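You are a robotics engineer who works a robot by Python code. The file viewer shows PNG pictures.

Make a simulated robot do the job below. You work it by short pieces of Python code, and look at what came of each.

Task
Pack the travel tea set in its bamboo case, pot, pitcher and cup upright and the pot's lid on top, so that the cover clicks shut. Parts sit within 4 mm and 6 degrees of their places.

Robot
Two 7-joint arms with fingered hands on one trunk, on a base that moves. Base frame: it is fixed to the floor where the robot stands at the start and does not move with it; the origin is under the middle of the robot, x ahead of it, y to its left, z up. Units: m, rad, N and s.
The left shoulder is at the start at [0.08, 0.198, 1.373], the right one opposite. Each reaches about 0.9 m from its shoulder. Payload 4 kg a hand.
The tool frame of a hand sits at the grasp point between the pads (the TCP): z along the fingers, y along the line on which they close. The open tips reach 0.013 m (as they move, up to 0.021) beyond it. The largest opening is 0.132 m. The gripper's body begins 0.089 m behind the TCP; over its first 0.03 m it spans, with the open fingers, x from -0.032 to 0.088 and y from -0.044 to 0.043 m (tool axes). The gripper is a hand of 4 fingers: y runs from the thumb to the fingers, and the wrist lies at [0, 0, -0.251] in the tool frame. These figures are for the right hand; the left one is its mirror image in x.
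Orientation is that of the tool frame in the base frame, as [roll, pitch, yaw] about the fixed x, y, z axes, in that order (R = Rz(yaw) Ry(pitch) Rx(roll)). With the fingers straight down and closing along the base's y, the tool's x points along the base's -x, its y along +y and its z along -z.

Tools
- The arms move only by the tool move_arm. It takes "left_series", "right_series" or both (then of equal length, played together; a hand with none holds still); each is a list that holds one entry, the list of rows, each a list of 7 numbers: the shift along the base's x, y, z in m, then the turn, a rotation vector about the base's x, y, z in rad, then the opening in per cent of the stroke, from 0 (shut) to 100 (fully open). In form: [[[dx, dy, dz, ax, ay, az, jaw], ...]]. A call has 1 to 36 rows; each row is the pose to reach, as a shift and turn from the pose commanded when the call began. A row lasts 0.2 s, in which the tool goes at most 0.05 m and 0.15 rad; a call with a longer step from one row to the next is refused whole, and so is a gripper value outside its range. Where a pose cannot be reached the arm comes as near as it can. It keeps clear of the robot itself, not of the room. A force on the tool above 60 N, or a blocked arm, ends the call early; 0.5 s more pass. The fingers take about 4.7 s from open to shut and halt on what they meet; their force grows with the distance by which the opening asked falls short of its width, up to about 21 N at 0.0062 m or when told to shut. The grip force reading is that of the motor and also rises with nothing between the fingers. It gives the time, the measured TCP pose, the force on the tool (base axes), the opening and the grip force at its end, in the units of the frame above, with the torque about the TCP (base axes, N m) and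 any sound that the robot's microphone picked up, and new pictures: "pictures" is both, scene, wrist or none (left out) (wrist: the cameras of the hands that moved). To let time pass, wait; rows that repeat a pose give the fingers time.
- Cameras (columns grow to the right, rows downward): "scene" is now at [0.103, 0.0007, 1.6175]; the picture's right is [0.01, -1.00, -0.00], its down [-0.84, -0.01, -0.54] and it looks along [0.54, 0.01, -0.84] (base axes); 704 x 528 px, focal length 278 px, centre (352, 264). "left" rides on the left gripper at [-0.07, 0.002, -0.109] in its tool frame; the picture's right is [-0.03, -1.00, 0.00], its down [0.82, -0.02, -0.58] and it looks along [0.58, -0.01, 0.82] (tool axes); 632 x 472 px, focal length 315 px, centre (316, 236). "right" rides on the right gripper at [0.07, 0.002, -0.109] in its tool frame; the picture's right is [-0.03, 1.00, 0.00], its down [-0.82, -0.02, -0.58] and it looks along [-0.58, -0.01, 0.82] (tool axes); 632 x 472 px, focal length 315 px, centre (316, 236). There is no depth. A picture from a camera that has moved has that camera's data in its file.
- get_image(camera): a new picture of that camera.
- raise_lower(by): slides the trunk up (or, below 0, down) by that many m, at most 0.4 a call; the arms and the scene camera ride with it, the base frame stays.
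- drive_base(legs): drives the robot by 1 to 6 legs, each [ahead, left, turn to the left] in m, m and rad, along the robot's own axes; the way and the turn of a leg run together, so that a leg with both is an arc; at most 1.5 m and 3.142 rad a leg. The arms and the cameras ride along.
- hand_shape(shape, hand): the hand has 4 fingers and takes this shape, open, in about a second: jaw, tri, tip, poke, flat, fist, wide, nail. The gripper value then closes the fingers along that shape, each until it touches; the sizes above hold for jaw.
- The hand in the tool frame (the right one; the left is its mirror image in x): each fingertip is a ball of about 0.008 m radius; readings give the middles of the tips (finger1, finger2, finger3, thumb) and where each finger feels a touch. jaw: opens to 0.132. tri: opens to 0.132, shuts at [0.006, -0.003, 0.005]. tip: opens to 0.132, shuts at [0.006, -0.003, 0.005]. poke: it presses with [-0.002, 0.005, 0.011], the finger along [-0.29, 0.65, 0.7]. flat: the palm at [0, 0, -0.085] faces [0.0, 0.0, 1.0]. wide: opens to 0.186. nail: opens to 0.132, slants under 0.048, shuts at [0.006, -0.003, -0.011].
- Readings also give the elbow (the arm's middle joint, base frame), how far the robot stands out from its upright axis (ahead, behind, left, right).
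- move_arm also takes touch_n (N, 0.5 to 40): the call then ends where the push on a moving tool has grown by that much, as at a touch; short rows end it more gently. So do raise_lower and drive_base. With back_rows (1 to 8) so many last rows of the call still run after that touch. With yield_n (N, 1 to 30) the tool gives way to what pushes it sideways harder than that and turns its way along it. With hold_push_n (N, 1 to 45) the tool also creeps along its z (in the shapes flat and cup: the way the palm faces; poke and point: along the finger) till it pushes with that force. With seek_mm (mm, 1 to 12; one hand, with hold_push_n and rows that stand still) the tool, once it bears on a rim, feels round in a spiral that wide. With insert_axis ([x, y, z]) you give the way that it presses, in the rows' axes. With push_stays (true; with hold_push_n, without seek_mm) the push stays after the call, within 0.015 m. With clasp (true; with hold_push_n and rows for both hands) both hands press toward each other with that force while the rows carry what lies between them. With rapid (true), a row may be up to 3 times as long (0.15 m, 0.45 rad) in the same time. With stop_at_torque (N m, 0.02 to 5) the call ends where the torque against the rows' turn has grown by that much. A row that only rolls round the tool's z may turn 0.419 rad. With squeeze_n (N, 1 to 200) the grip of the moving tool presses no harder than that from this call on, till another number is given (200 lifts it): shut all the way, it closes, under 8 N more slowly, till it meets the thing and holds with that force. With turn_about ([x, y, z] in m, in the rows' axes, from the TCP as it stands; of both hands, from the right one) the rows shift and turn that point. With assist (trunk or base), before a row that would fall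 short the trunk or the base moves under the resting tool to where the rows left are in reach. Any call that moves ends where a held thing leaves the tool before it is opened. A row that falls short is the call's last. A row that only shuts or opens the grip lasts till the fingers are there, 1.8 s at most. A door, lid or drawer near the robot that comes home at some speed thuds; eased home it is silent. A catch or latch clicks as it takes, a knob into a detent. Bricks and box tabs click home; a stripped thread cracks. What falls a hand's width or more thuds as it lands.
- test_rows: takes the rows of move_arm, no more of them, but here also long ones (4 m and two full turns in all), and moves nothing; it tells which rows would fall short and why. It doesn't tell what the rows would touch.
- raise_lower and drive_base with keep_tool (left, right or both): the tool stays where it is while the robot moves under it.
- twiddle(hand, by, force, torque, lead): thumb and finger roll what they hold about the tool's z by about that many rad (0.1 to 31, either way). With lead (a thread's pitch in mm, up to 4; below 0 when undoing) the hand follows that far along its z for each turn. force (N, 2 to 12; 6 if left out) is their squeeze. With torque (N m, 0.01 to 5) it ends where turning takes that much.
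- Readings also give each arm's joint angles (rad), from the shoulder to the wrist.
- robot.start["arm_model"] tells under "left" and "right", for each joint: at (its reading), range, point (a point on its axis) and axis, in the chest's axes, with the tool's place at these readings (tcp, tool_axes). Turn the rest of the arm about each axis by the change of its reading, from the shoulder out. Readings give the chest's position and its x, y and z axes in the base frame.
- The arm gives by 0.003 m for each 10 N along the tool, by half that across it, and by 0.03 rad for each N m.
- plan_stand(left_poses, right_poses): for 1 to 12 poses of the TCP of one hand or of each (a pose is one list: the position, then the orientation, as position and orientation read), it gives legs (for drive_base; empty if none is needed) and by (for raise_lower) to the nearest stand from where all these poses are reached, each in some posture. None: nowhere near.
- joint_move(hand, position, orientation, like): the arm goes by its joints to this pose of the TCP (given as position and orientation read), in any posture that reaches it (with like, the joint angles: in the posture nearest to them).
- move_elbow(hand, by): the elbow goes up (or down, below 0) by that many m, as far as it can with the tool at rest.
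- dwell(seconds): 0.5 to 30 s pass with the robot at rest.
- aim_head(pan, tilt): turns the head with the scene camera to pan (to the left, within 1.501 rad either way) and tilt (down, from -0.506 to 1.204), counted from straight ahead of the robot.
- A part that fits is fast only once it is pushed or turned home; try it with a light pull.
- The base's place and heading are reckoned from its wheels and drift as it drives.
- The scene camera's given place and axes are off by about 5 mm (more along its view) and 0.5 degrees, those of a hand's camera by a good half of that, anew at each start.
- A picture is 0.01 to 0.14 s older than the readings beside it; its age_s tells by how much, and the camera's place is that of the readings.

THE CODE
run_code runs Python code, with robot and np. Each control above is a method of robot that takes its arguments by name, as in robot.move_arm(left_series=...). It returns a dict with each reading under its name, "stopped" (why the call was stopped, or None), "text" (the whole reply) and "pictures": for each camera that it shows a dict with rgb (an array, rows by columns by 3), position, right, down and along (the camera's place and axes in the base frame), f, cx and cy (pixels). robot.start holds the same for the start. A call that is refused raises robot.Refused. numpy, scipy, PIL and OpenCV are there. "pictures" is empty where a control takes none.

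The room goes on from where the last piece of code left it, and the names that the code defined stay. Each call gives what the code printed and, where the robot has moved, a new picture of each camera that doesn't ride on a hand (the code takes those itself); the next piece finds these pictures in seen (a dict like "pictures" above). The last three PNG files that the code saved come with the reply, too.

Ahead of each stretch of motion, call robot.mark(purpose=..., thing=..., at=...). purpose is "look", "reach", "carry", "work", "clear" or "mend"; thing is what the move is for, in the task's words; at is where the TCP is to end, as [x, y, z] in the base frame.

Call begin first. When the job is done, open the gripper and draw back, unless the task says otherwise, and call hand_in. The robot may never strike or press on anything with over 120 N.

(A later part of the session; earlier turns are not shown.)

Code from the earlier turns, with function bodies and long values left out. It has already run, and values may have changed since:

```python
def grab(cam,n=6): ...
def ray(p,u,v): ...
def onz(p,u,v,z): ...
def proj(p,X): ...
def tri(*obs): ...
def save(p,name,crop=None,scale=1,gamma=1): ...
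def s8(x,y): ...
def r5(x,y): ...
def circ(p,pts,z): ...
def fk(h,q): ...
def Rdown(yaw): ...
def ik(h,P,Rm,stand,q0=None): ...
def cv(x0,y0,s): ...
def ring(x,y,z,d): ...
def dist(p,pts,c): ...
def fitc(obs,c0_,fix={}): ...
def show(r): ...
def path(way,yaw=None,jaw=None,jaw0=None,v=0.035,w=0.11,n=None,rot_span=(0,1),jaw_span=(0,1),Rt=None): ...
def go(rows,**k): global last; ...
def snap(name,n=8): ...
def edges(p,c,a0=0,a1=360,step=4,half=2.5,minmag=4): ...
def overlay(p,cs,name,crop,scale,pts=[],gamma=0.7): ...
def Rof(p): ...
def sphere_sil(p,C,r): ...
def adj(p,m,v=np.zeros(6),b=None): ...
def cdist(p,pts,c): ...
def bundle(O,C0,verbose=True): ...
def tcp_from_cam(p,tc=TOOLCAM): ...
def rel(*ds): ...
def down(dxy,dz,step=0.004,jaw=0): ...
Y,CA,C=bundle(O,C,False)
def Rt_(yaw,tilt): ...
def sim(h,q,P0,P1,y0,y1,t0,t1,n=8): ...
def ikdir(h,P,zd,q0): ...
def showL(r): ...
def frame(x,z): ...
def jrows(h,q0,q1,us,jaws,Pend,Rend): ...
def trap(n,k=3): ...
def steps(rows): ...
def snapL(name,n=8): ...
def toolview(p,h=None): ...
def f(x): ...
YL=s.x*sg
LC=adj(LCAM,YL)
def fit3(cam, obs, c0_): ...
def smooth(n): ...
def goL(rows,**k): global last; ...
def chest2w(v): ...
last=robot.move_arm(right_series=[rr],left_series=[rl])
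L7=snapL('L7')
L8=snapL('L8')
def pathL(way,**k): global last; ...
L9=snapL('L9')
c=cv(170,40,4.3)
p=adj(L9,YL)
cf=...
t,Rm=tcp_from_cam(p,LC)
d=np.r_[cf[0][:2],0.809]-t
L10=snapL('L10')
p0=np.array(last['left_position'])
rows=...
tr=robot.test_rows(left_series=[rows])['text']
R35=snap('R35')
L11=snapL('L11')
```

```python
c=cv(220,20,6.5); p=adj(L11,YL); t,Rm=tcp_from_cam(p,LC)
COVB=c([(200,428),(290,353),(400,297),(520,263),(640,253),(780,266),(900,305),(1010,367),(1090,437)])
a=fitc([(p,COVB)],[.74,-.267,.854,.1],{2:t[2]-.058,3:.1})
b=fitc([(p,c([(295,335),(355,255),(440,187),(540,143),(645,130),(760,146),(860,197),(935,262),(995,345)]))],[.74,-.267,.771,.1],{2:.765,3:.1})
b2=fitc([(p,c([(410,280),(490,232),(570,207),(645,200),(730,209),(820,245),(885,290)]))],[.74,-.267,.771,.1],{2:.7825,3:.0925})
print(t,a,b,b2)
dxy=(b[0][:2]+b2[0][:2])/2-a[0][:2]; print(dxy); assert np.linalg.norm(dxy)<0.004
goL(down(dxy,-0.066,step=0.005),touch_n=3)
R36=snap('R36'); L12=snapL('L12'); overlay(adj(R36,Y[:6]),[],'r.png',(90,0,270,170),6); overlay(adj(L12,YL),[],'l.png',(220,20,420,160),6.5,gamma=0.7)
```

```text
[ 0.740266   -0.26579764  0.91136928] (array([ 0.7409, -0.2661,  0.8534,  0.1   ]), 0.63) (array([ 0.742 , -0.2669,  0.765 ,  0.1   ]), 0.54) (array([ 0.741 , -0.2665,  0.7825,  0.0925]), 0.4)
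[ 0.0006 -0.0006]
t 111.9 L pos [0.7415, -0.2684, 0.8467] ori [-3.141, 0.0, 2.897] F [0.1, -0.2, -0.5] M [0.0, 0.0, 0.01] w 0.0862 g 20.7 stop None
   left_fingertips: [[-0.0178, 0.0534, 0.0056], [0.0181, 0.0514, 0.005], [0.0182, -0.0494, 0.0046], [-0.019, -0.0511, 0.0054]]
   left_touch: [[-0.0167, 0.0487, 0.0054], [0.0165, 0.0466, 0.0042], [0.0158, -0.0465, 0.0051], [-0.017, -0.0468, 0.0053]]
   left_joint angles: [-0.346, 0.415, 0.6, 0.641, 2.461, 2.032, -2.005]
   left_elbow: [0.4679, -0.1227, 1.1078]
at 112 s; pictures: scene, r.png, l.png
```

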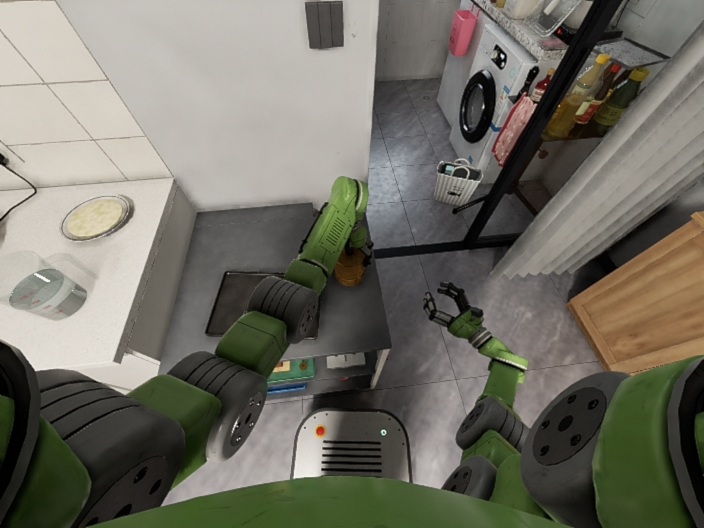

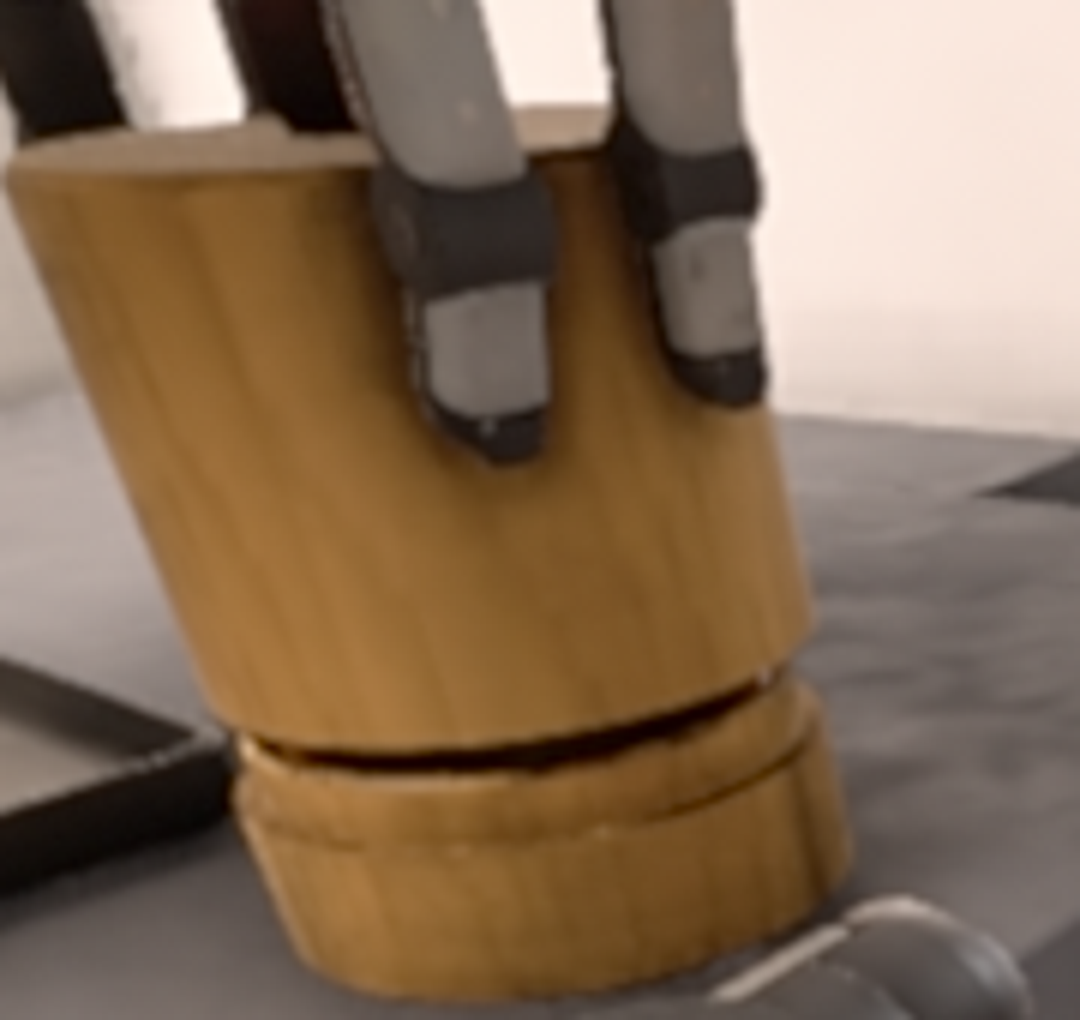

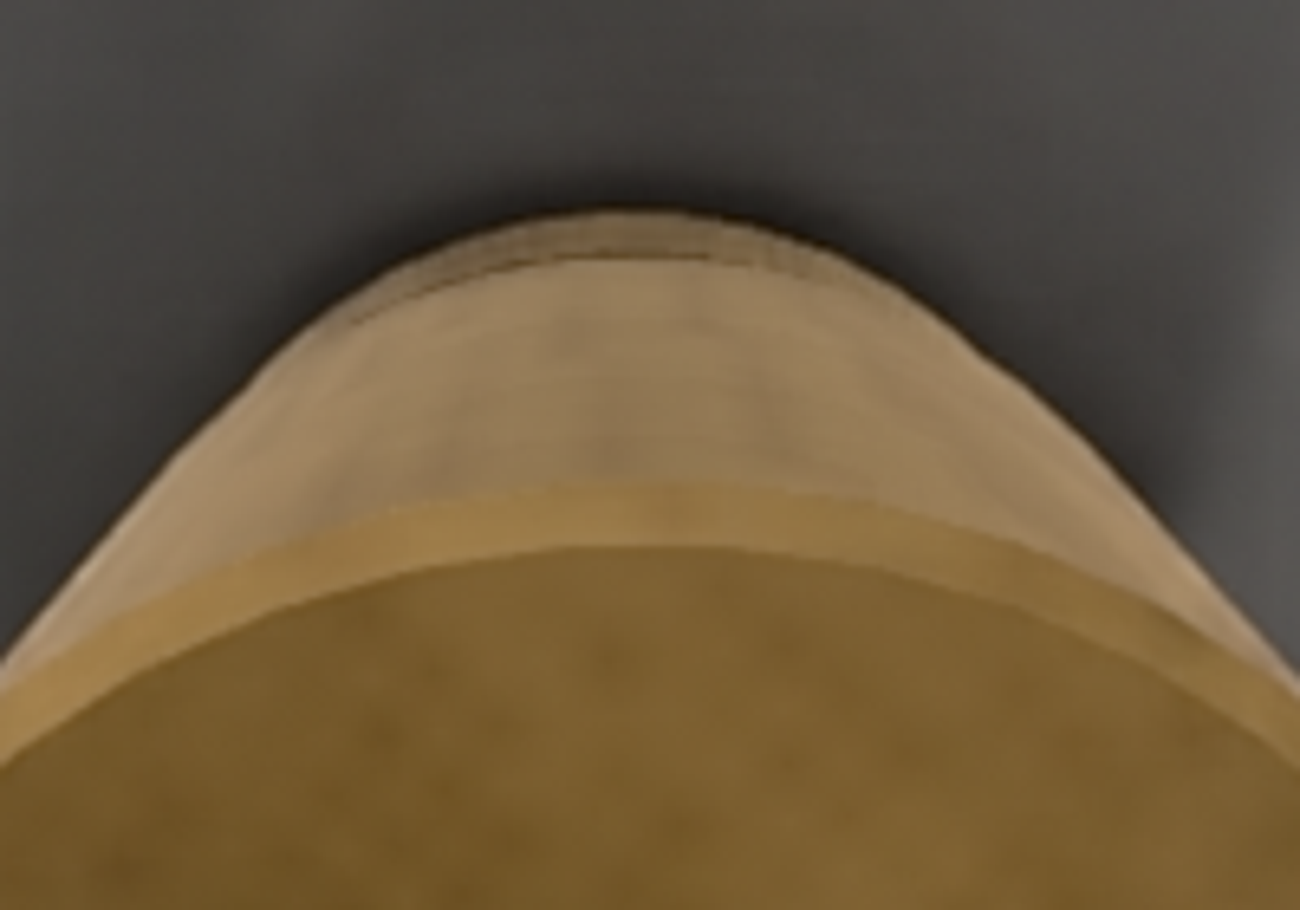

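```python
c=cv(220,20,6.5); p=adj(L12,YL); t,Rm=tcp_from_cam(p,LC)
a=fitc([(p,COVB)],[.74,-.267,.854,.1],{2:t[2]-.058,3:.1})
b=fitc([(p,c([(300,335),(400,263),(510,223),(630,208),(750,223),(860,265),(940,320)]))],[.74,-.267,.771,.1],{2:.7475,3:.1})
print(t,a,b,b[0][:2]-a[0][:2])
pr=adj(R36,Y[:6]); c=cv(90,0,6)
def azi(pt): o,d=ray(pr,*c([pt])[0]); return np.arctan2(d[1],d[0])
cvr=[azi(q) for q in [(208,705),(110,460)]],[azi(q) for q in [(814,620),(790,490)]]; cs=[azi(q) for q in [(236,815),(290,950)]],[azi(q) for q in [(833,735),(855,845)]]
print(cvr,cs); print('cover minus case, sideways (m, + is left of the view)',(np.mean(cvr)-np.mean(cs))*np.hypot(*(pr['position'][:2]-[.742,-.267])),'view azimuth',np.mean(cs))
def zat(pt,r=.05,cc=(.742,-.2665)):
    o,d=ray(pr,*c([pt])[0]); oc=o[:2]-cc; A=d[:2]@d[:2]; B=oc@d[:2]; s=(-B-np.sqrt(B*B-A*(oc@oc-r*r)))/A; return (o+s*d).round(4)
print('cover edge',zat((560,738)),'shoulder',zat((580,838)),'foot',zat((600,985)),'cover top',zat((330,170)))
```

```text
[ 0.74176365 -0.26835971  0.8442061 ] (array([ 0.7423, -0.2688,  0.7862,  0.1   ]), 0.62) (array([ 0.7413, -0.2677,  0.7475,  0.1   ]), 0.19) [-0.001   0.0011]
([np.float64(1.017034846050191), np.float64(1.0165924718830308)], [np.float64(0.7468253134364339), np.float64(0.7458541674696064)]) ([np.float64(1.0235456318734077), np.float64(1.0241408318857932)], [np.float64(0.7488393688441594), np.float64(0.7489812074796206)])
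cover minus case, sideways (m, + is left of the view) -0.0017805333178822658 view azimuth 0.8863767600207453
cover edge [ 0.7132 -0.3074  0.7917] shoulder [ 0.7121 -0.3066  0.7759] foot [ 0.7093 -0.3043  0.7511] cover top [ 0.7074 -0.3026  0.8664]
at 112 s; pictures: none, as the robot has not moved
```

```python
robot.mark(purpose='work',thing='cover',at=[0.7405,-0.267,0.83])
goL(down([-0.0012,0.0011],-0.018,step=0.002),touch_n=8)
R37=snap('R37'); L13=snapL('L13'); overlay(adj(R37,Y[:6]),[],'r.png',(90,0,270,170),6); overlay(adj(L13,YL),[],'l.png',(220,20,420,160),6.5,gamma=0.7)
```

```text
t 114.2 L pos [0.7409, -0.267, 0.8294] ori [-3.141, 0.002, 2.897] F [-1.2, 0.0, 4.2] M [0.01, 0.04, -0.02] w 0.0862 g 21.3 stop None
   left_fingertips: [[-0.0182, 0.0521, 0.0047], [0.0181, 0.0514, 0.005], [0.0182, -0.0494, 0.0046], [-0.019, -0.0511, 0.0054]]
   left_touch: [[-0.0158, 0.0476, 0.0043], [0.0174, 0.0474, 0.0059], [0.0159, -0.0466, 0.0052], [-0.0173, -0.0472, 0.0049]]
   left_joint angles: [-0.344, 0.428, 0.555, 0.637, 2.494, 1.974, -1.974]
   left_elbow: [0.4678, -0.1189, 1.1043]
at 114 s; pictures: scene, r.png, l.png
```

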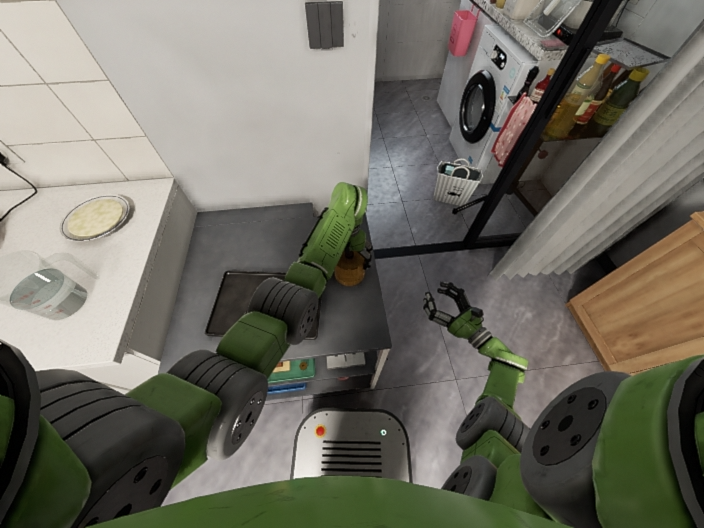

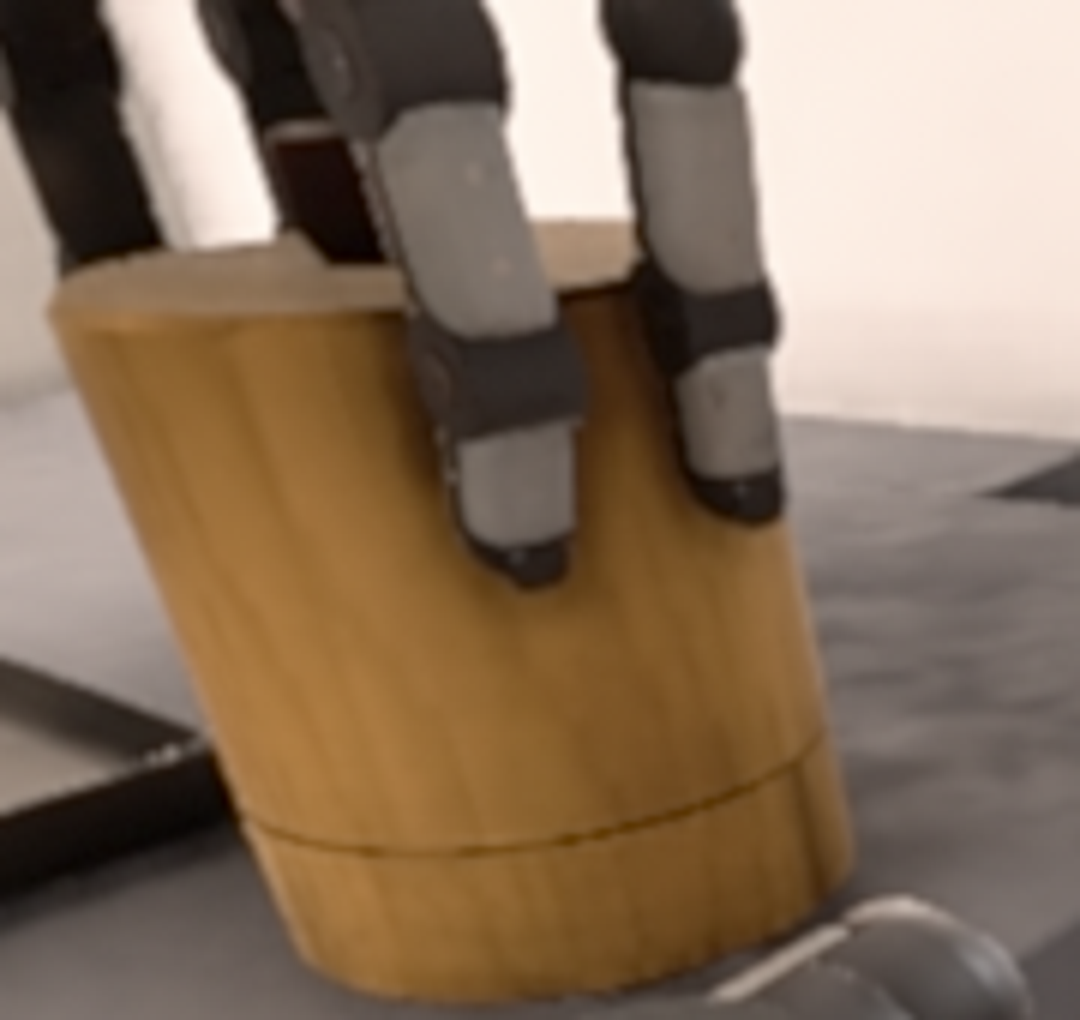

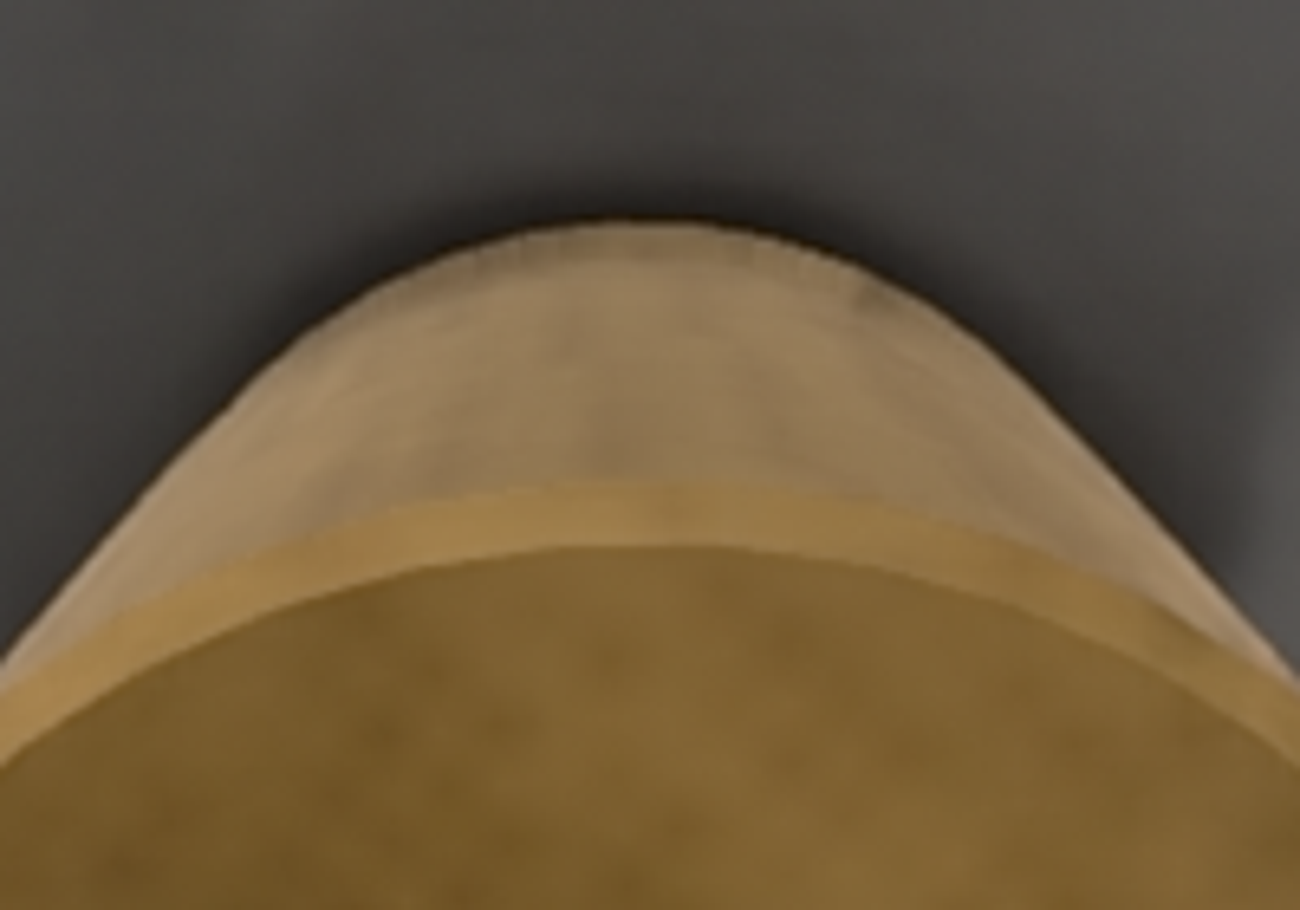

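```python
print([k for k in last if k not in robot.start])
goL([[0,0,0,0,0,0,0]]*6,hold_push_n=20)
print(last['text'])
R38=snap('R38'); overlay(adj(R38,Y[:6]),[],'r.png',(90,0,270,170),6)
```

```text
['left_touch', "left joints allow a turn about the tool's z of"]
t 115.6 L pos [0.7405, -0.2667, 0.8284] ori [-3.141, 0.007, 2.898] F [-6.0, 2.4, 17.8] M [0.09, 0.05, 0.01] w 0.0858 g 20.9 stop None
   left_mean force: [-4.61, 1.62, 15.07]
   left_fingertips: [[-0.0182, 0.0521, 0.0047], [0.0181, 0.0514, 0.005], [0.0182, -0.0494, 0.0046], [-0.0183, -0.0508, 0.0054]]
   left_touch: [[-0.0162, 0.0482, 0.0052], [0.0176, 0.0471, 0.0053], [0.0158, -0.0467, 0.0046], [-0.0169, -0.0453, 0.0053]]
   left_joint angles: [-0.344, 0.442, 0.536, 0.63, 2.505, 1.953, -1.963]
   left_elbow: [0.4705, -0.1227, 1.108]
   heard: snap
clock: 115.6
left_position: [0.7405, -0.2667, 0.8284]
left_orientation: [-3.141, 0.007, 2.898]
left_ft_force: [-6.0, 2.4, 17.8]
left_mean force: [-4.61, 1.62, 15.07]
left_moment: [0.09, 0.05, 0.01]
left_width: 0.0858
left_grasp_force: 20.9
left_shape: jaw
left_fingertips: [[-0.0182, 0.0521, 0.0047], [0.0181, 0.0514, 0.005], [0.0182, -0.0494, 0.0046], [-0.0183, -0.0508, 0.0054]]
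left_touch: [[-0.0162, 0.0482, 0.0052], [0.0176, 0.0471, 0.0053], [0.0158, -0.0467, 0.0046], [-0.0169, -0.0453, 0.0053]]
left_joint angles: [-0.344, 0.442, 0.536, 0.63, 2.505, 1.953, -1.963]
left_elbow: [0.4705, -0.1227, 1.108]
right_position: [0.5969, -0.5046, 0.8178]
right_orientation: [3.117, -1.505, 0.498]
right_ft_force: [1.5, -0.8, -0.1]
right_mean force: [-0.31, -0.13, 0.17]
right_moment: [0.0, 0.0, -0.01]
right_width: 0.0415
right_grasp_force: 0.1
right_shape: tri
right_fingertips: [[0.0174, 0.0279, 0.0053], [-0.0182, 0.0278, 0.0044], [-0.0188, -0.0281, 0.0047], [0.0195, -0.0282, 0.0054]]
right_joint angles: [0.764, -0.442, 0.972, 0.419, -2.012, 1.649, 2.023]
right_elbow: [0.2368, -0.4431, 1.041]
left joints allow a turn about the tool's z of: [1.047, -4.887]
trunk travel left (down, up): [-0.73, 0.11]
robot x, y, heading: [0.1592, -0.1973, -0.146]
stands out: [0.681, 0.275, 0.284, 0.446]
chest position: [0.1566, -0.1993, 1.3202]
chest axes: [[0.9897, -0.1433, 0.0012], [0.1433, 0.9897, 0.0007], [-0.0013, -0.0005, 1.0]]
head pan, tilt: [0.012, 0.998]
heard: snap
at 116 s; pictures: scene, r.png
```

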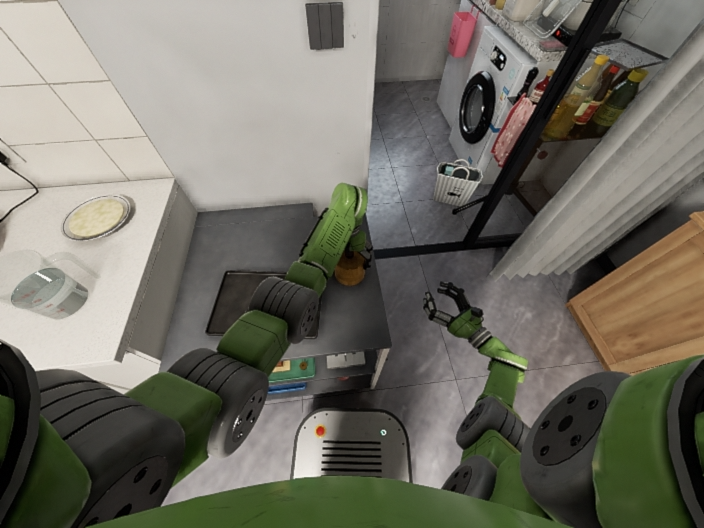

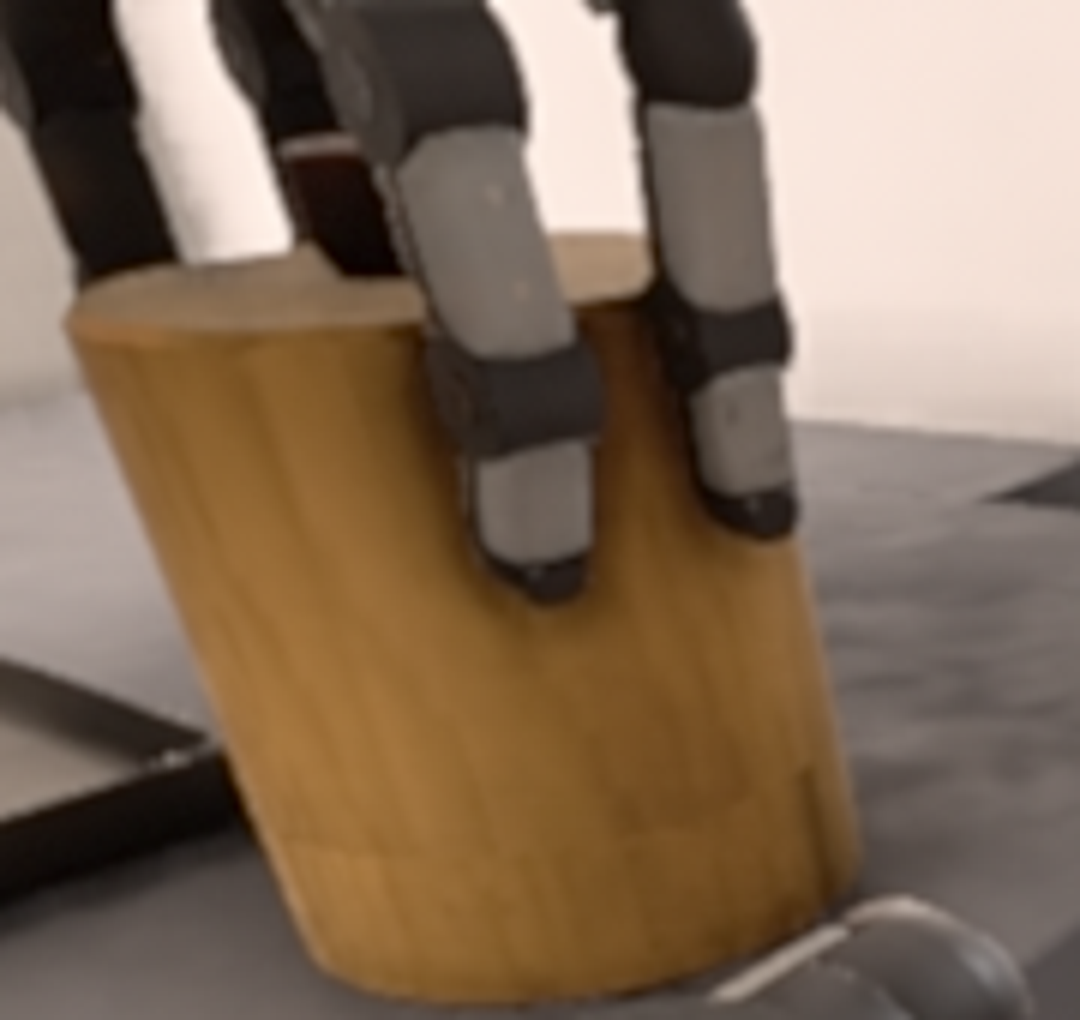

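```python
robot.mark(purpose='work',thing='cover',at=[0.7405,-0.267,0.831])
goL([[0,0,z,0,0,0,0] for z in (0.002,0.004,0.006,0.006,0.006)])
R39=snap('R39'); overlay(adj(R39,Y[:6]),[],'r.png',(90,0,270,180),6)
```

```text
t 116.7 L pos [0.7406, -0.2666, 0.8288] ori [3.14, 0.003, 2.899] F [-3.7, 0.1, 10.1] M [0.07, 0.07, 0.03] w 0.0859 g 20.9 stop None
   left_mean force: [-3.43, 0.21, 9.45]
   left_fingertips: [[-0.0182, 0.0521, 0.0047], [0.0181, 0.0514, 0.005], [0.0182, -0.0494, 0.0046], [-0.0183, -0.0508, 0.0054]]
   left_touch: [[-0.0159, 0.0474, 0.005], [0.0169, 0.0466, 0.0049], [0.016, -0.047, 0.0048], [-0.0166, -0.0469, 0.0047]]
   left_joint angles: [-0.344, 0.435, 0.545, 0.632, 2.499, 1.965, -1.969]
   left_elbow: [0.4683, -0.1223, 1.1067]
at 117 s; pictures: scene, r.png
```

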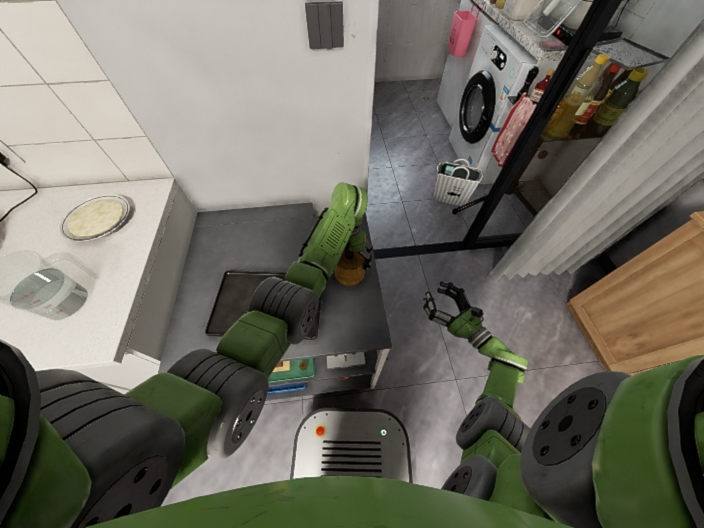

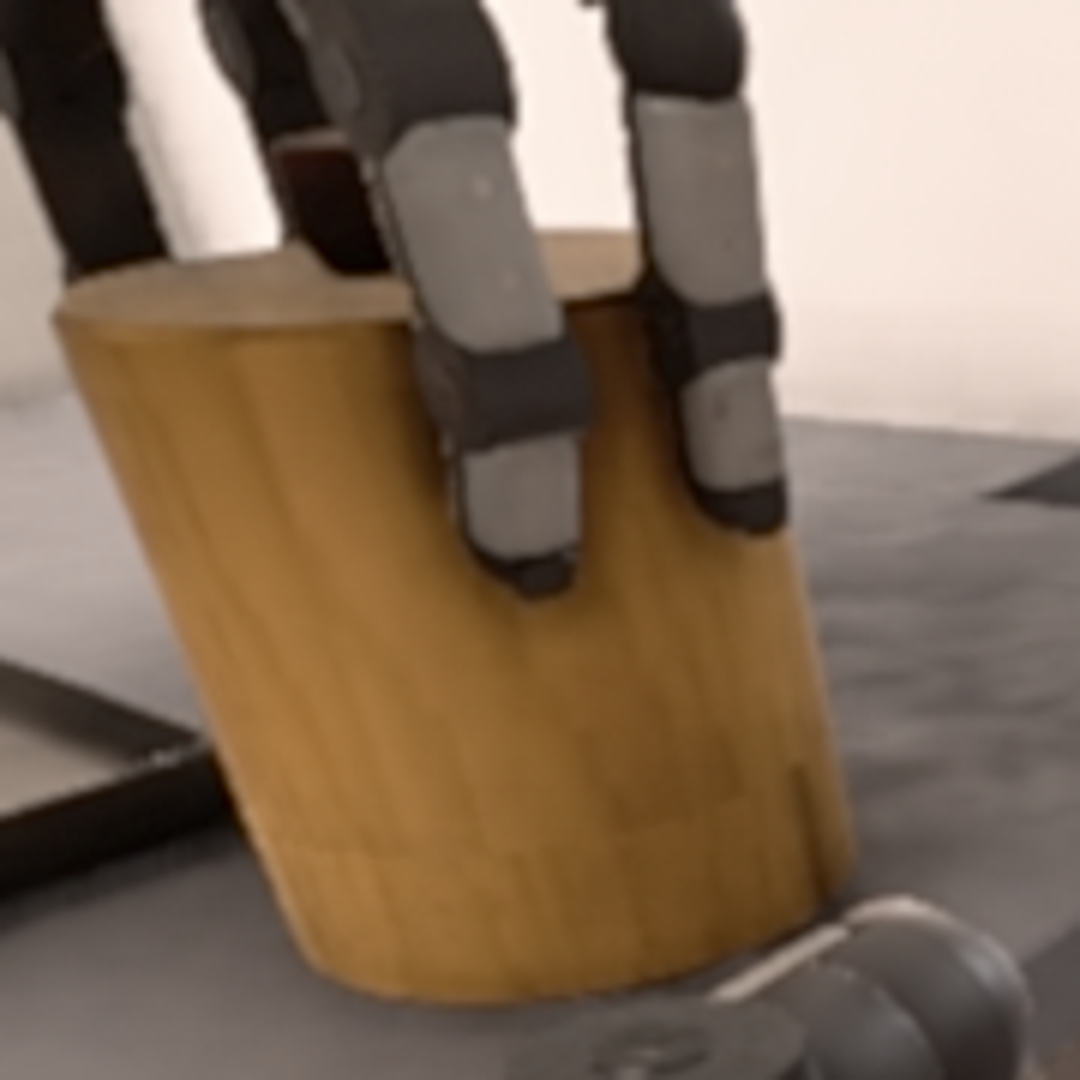

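```python
goL([[0,0,z,0,0,0,0] for z in (0.003,0.006,0.008,0.008,0.008,0.008)])
R40=snap('R40'); overlay(adj(R40,Y[:6]),[],'r.png',(90,0,270,180),6)
```

```text
t 118.0 L pos [0.7404, -0.2661, 0.8298] ori [-3.141, 0.0, 2.898] F [0.4, 0.1, -6.7] M [-0.01, 0.0, 0.02] w 0.0858 g 20.5 stop None
   left_mean force: [-0.25, 0.14, -6.57]
   left_fingertips: [[-0.0182, 0.0521, 0.0047], [0.0181, 0.0514, 0.005], [0.0182, -0.0494, 0.0046], [-0.0195, -0.0509, 0.0049]]
   left_touch: [[-0.016, 0.0481, 0.005], [0.0174, 0.0463, 0.0056], [0.0152, -0.0467, 0.0051], [-0.0173, -0.0468, 0.0044]]
   left_joint angles: [-0.344, 0.419, 0.564, 0.642, 2.487, 1.984, -1.981]
   left_elbow: [0.4682, -0.1235, 1.1017]
at 118 s; pictures: scene, r.png
```

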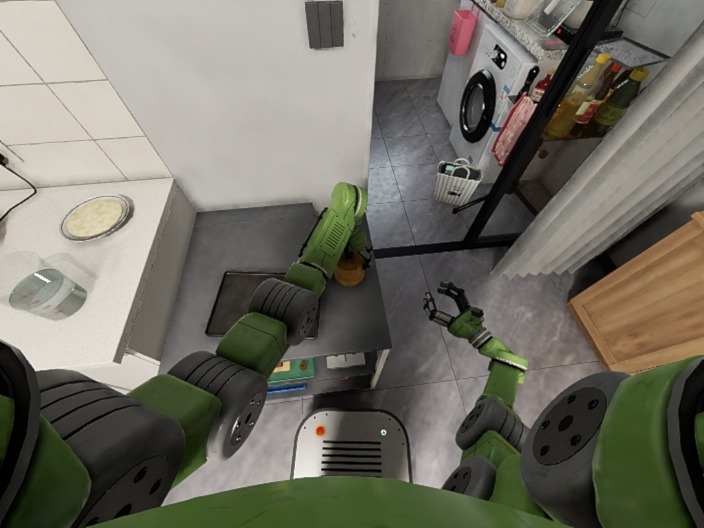

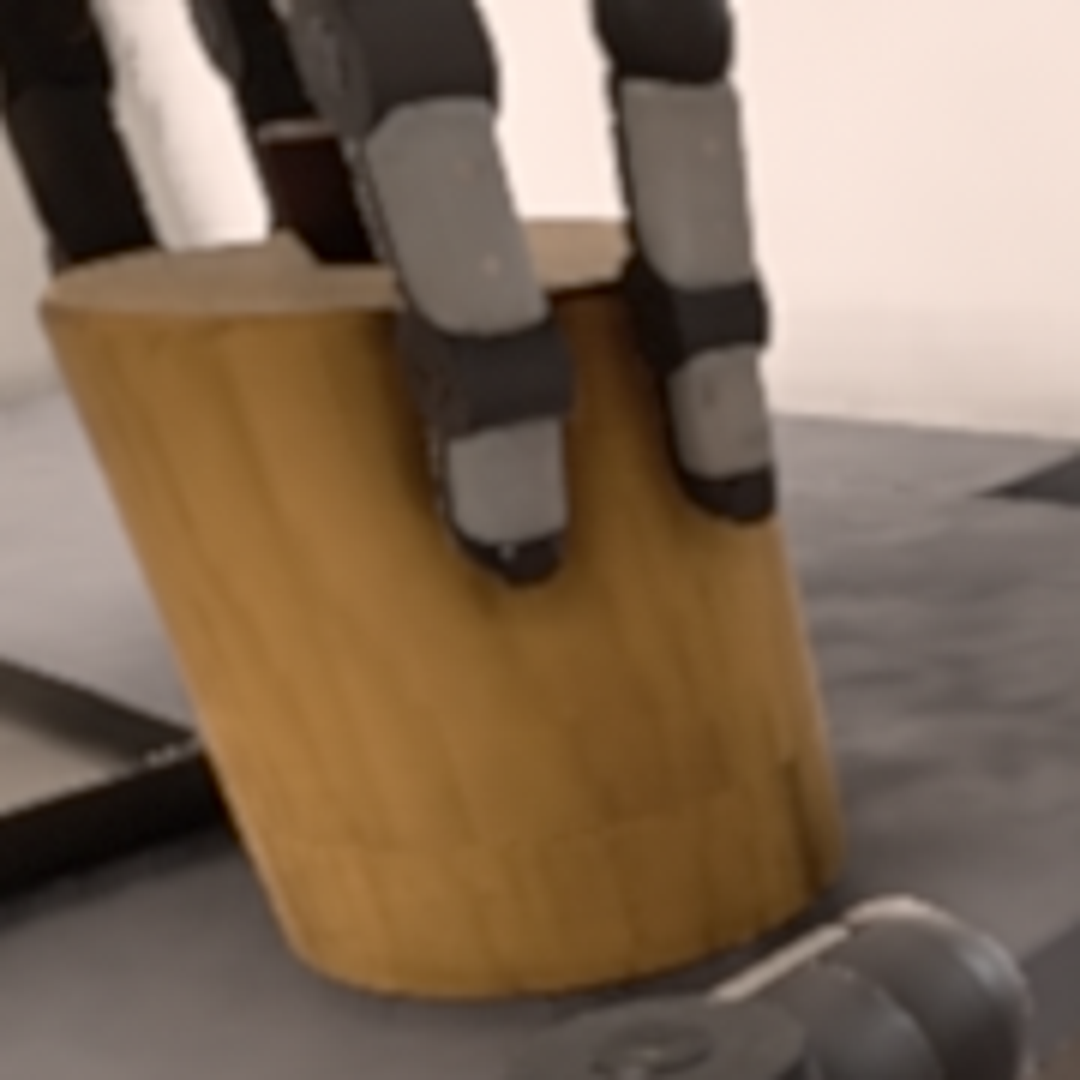

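```python
robot.mark(purpose='clear',thing='cover',at=[0.64,-0.12,0.96])
rows=[[0,0,-0.002,0,0,0,0],[0,0,-0.004,0,0,0,0],[0,0,-0.004,0,0,0,84]]
p0=np.array(last['left_position'])
up=pathL([p0+[0,0,0.045],p0+[-0.008,0.01,0.085],[0.64,-0.12,0.964]],jaw=100,jaw0=84,v=0.035)
rows+=[list(np.array(r_)+[0,0,-0.004,0,0,0,0]) for r_ in up]
tr=robot.test_rows(left_series=[[[float(v) for v in r_] for r_ in rows]])['text']; assert tr.startswith('every'),tr
goL(rows)
R41=snap('R41'); overlay(adj(R41,Y[:6]),[],'r.png',(60,0,300,200),5)
S9=grab('scene'); save(S9,'s.png',(150,170,500,400),3.5,0.7)
```

```text
t 122.5 L pos [0.6404, -0.1212, 0.9625] ori [-3.141, 0.001, 2.898] F [0.0, -0.4, 0.6] M [-0.01, 0.01, 0.02] w 0.1296 g 0.0 stop None
   left_fingertips: [[-0.0174, 0.0744, 0.0053], [0.0181, 0.074, 0.0052], [0.0179, -0.0741, 0.0054], [-0.0185, -0.0743, 0.0049]]
   left_joint angles: [-0.131, -0.461, 1.567, 0.86, 2.098, 2.576, -2.587]
   left_elbow: [0.3552, -0.0417, 1.129]
at 123 s; pictures: scene, r.png, s.png
```

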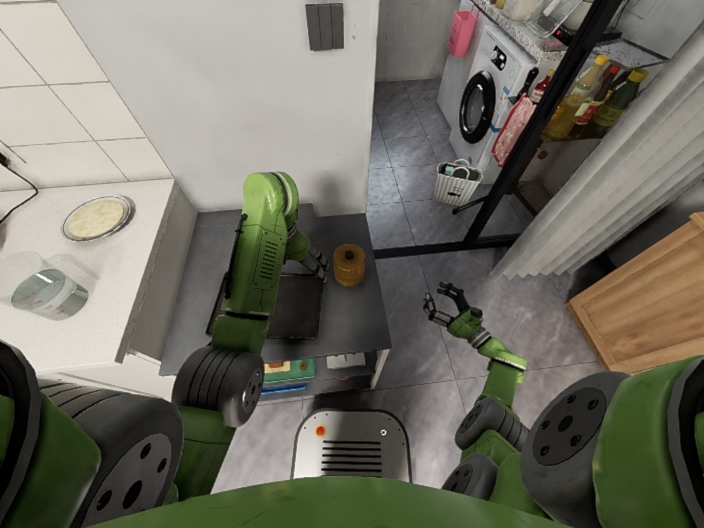

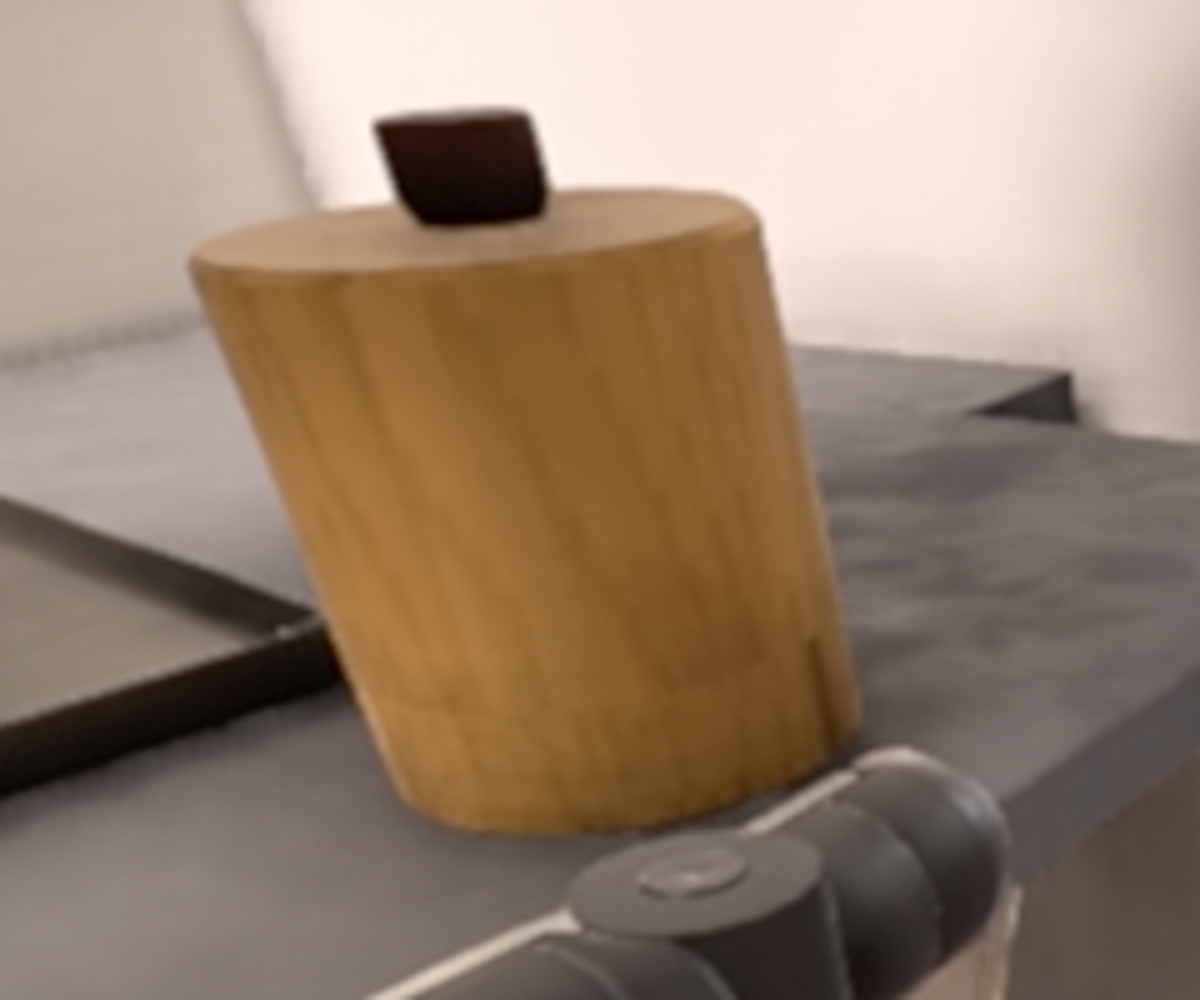

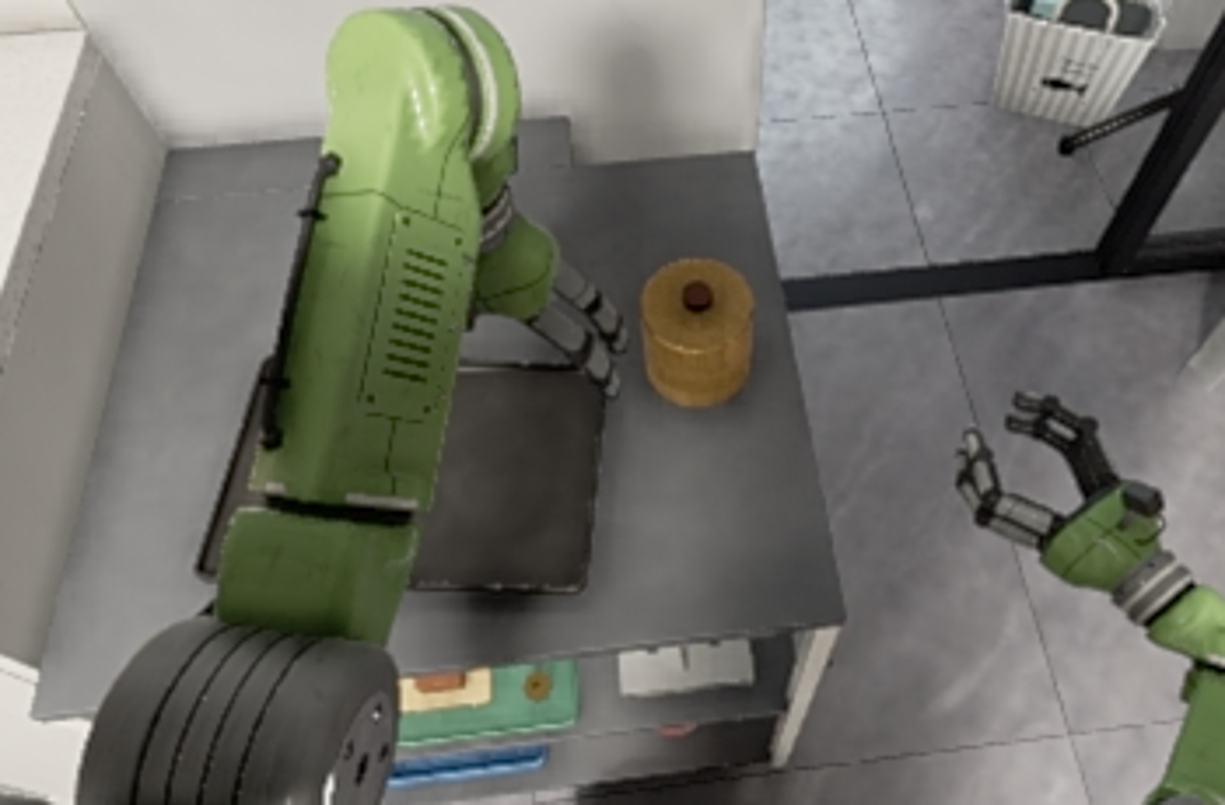

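Request:
hand_in()

```text
Handed in.
```

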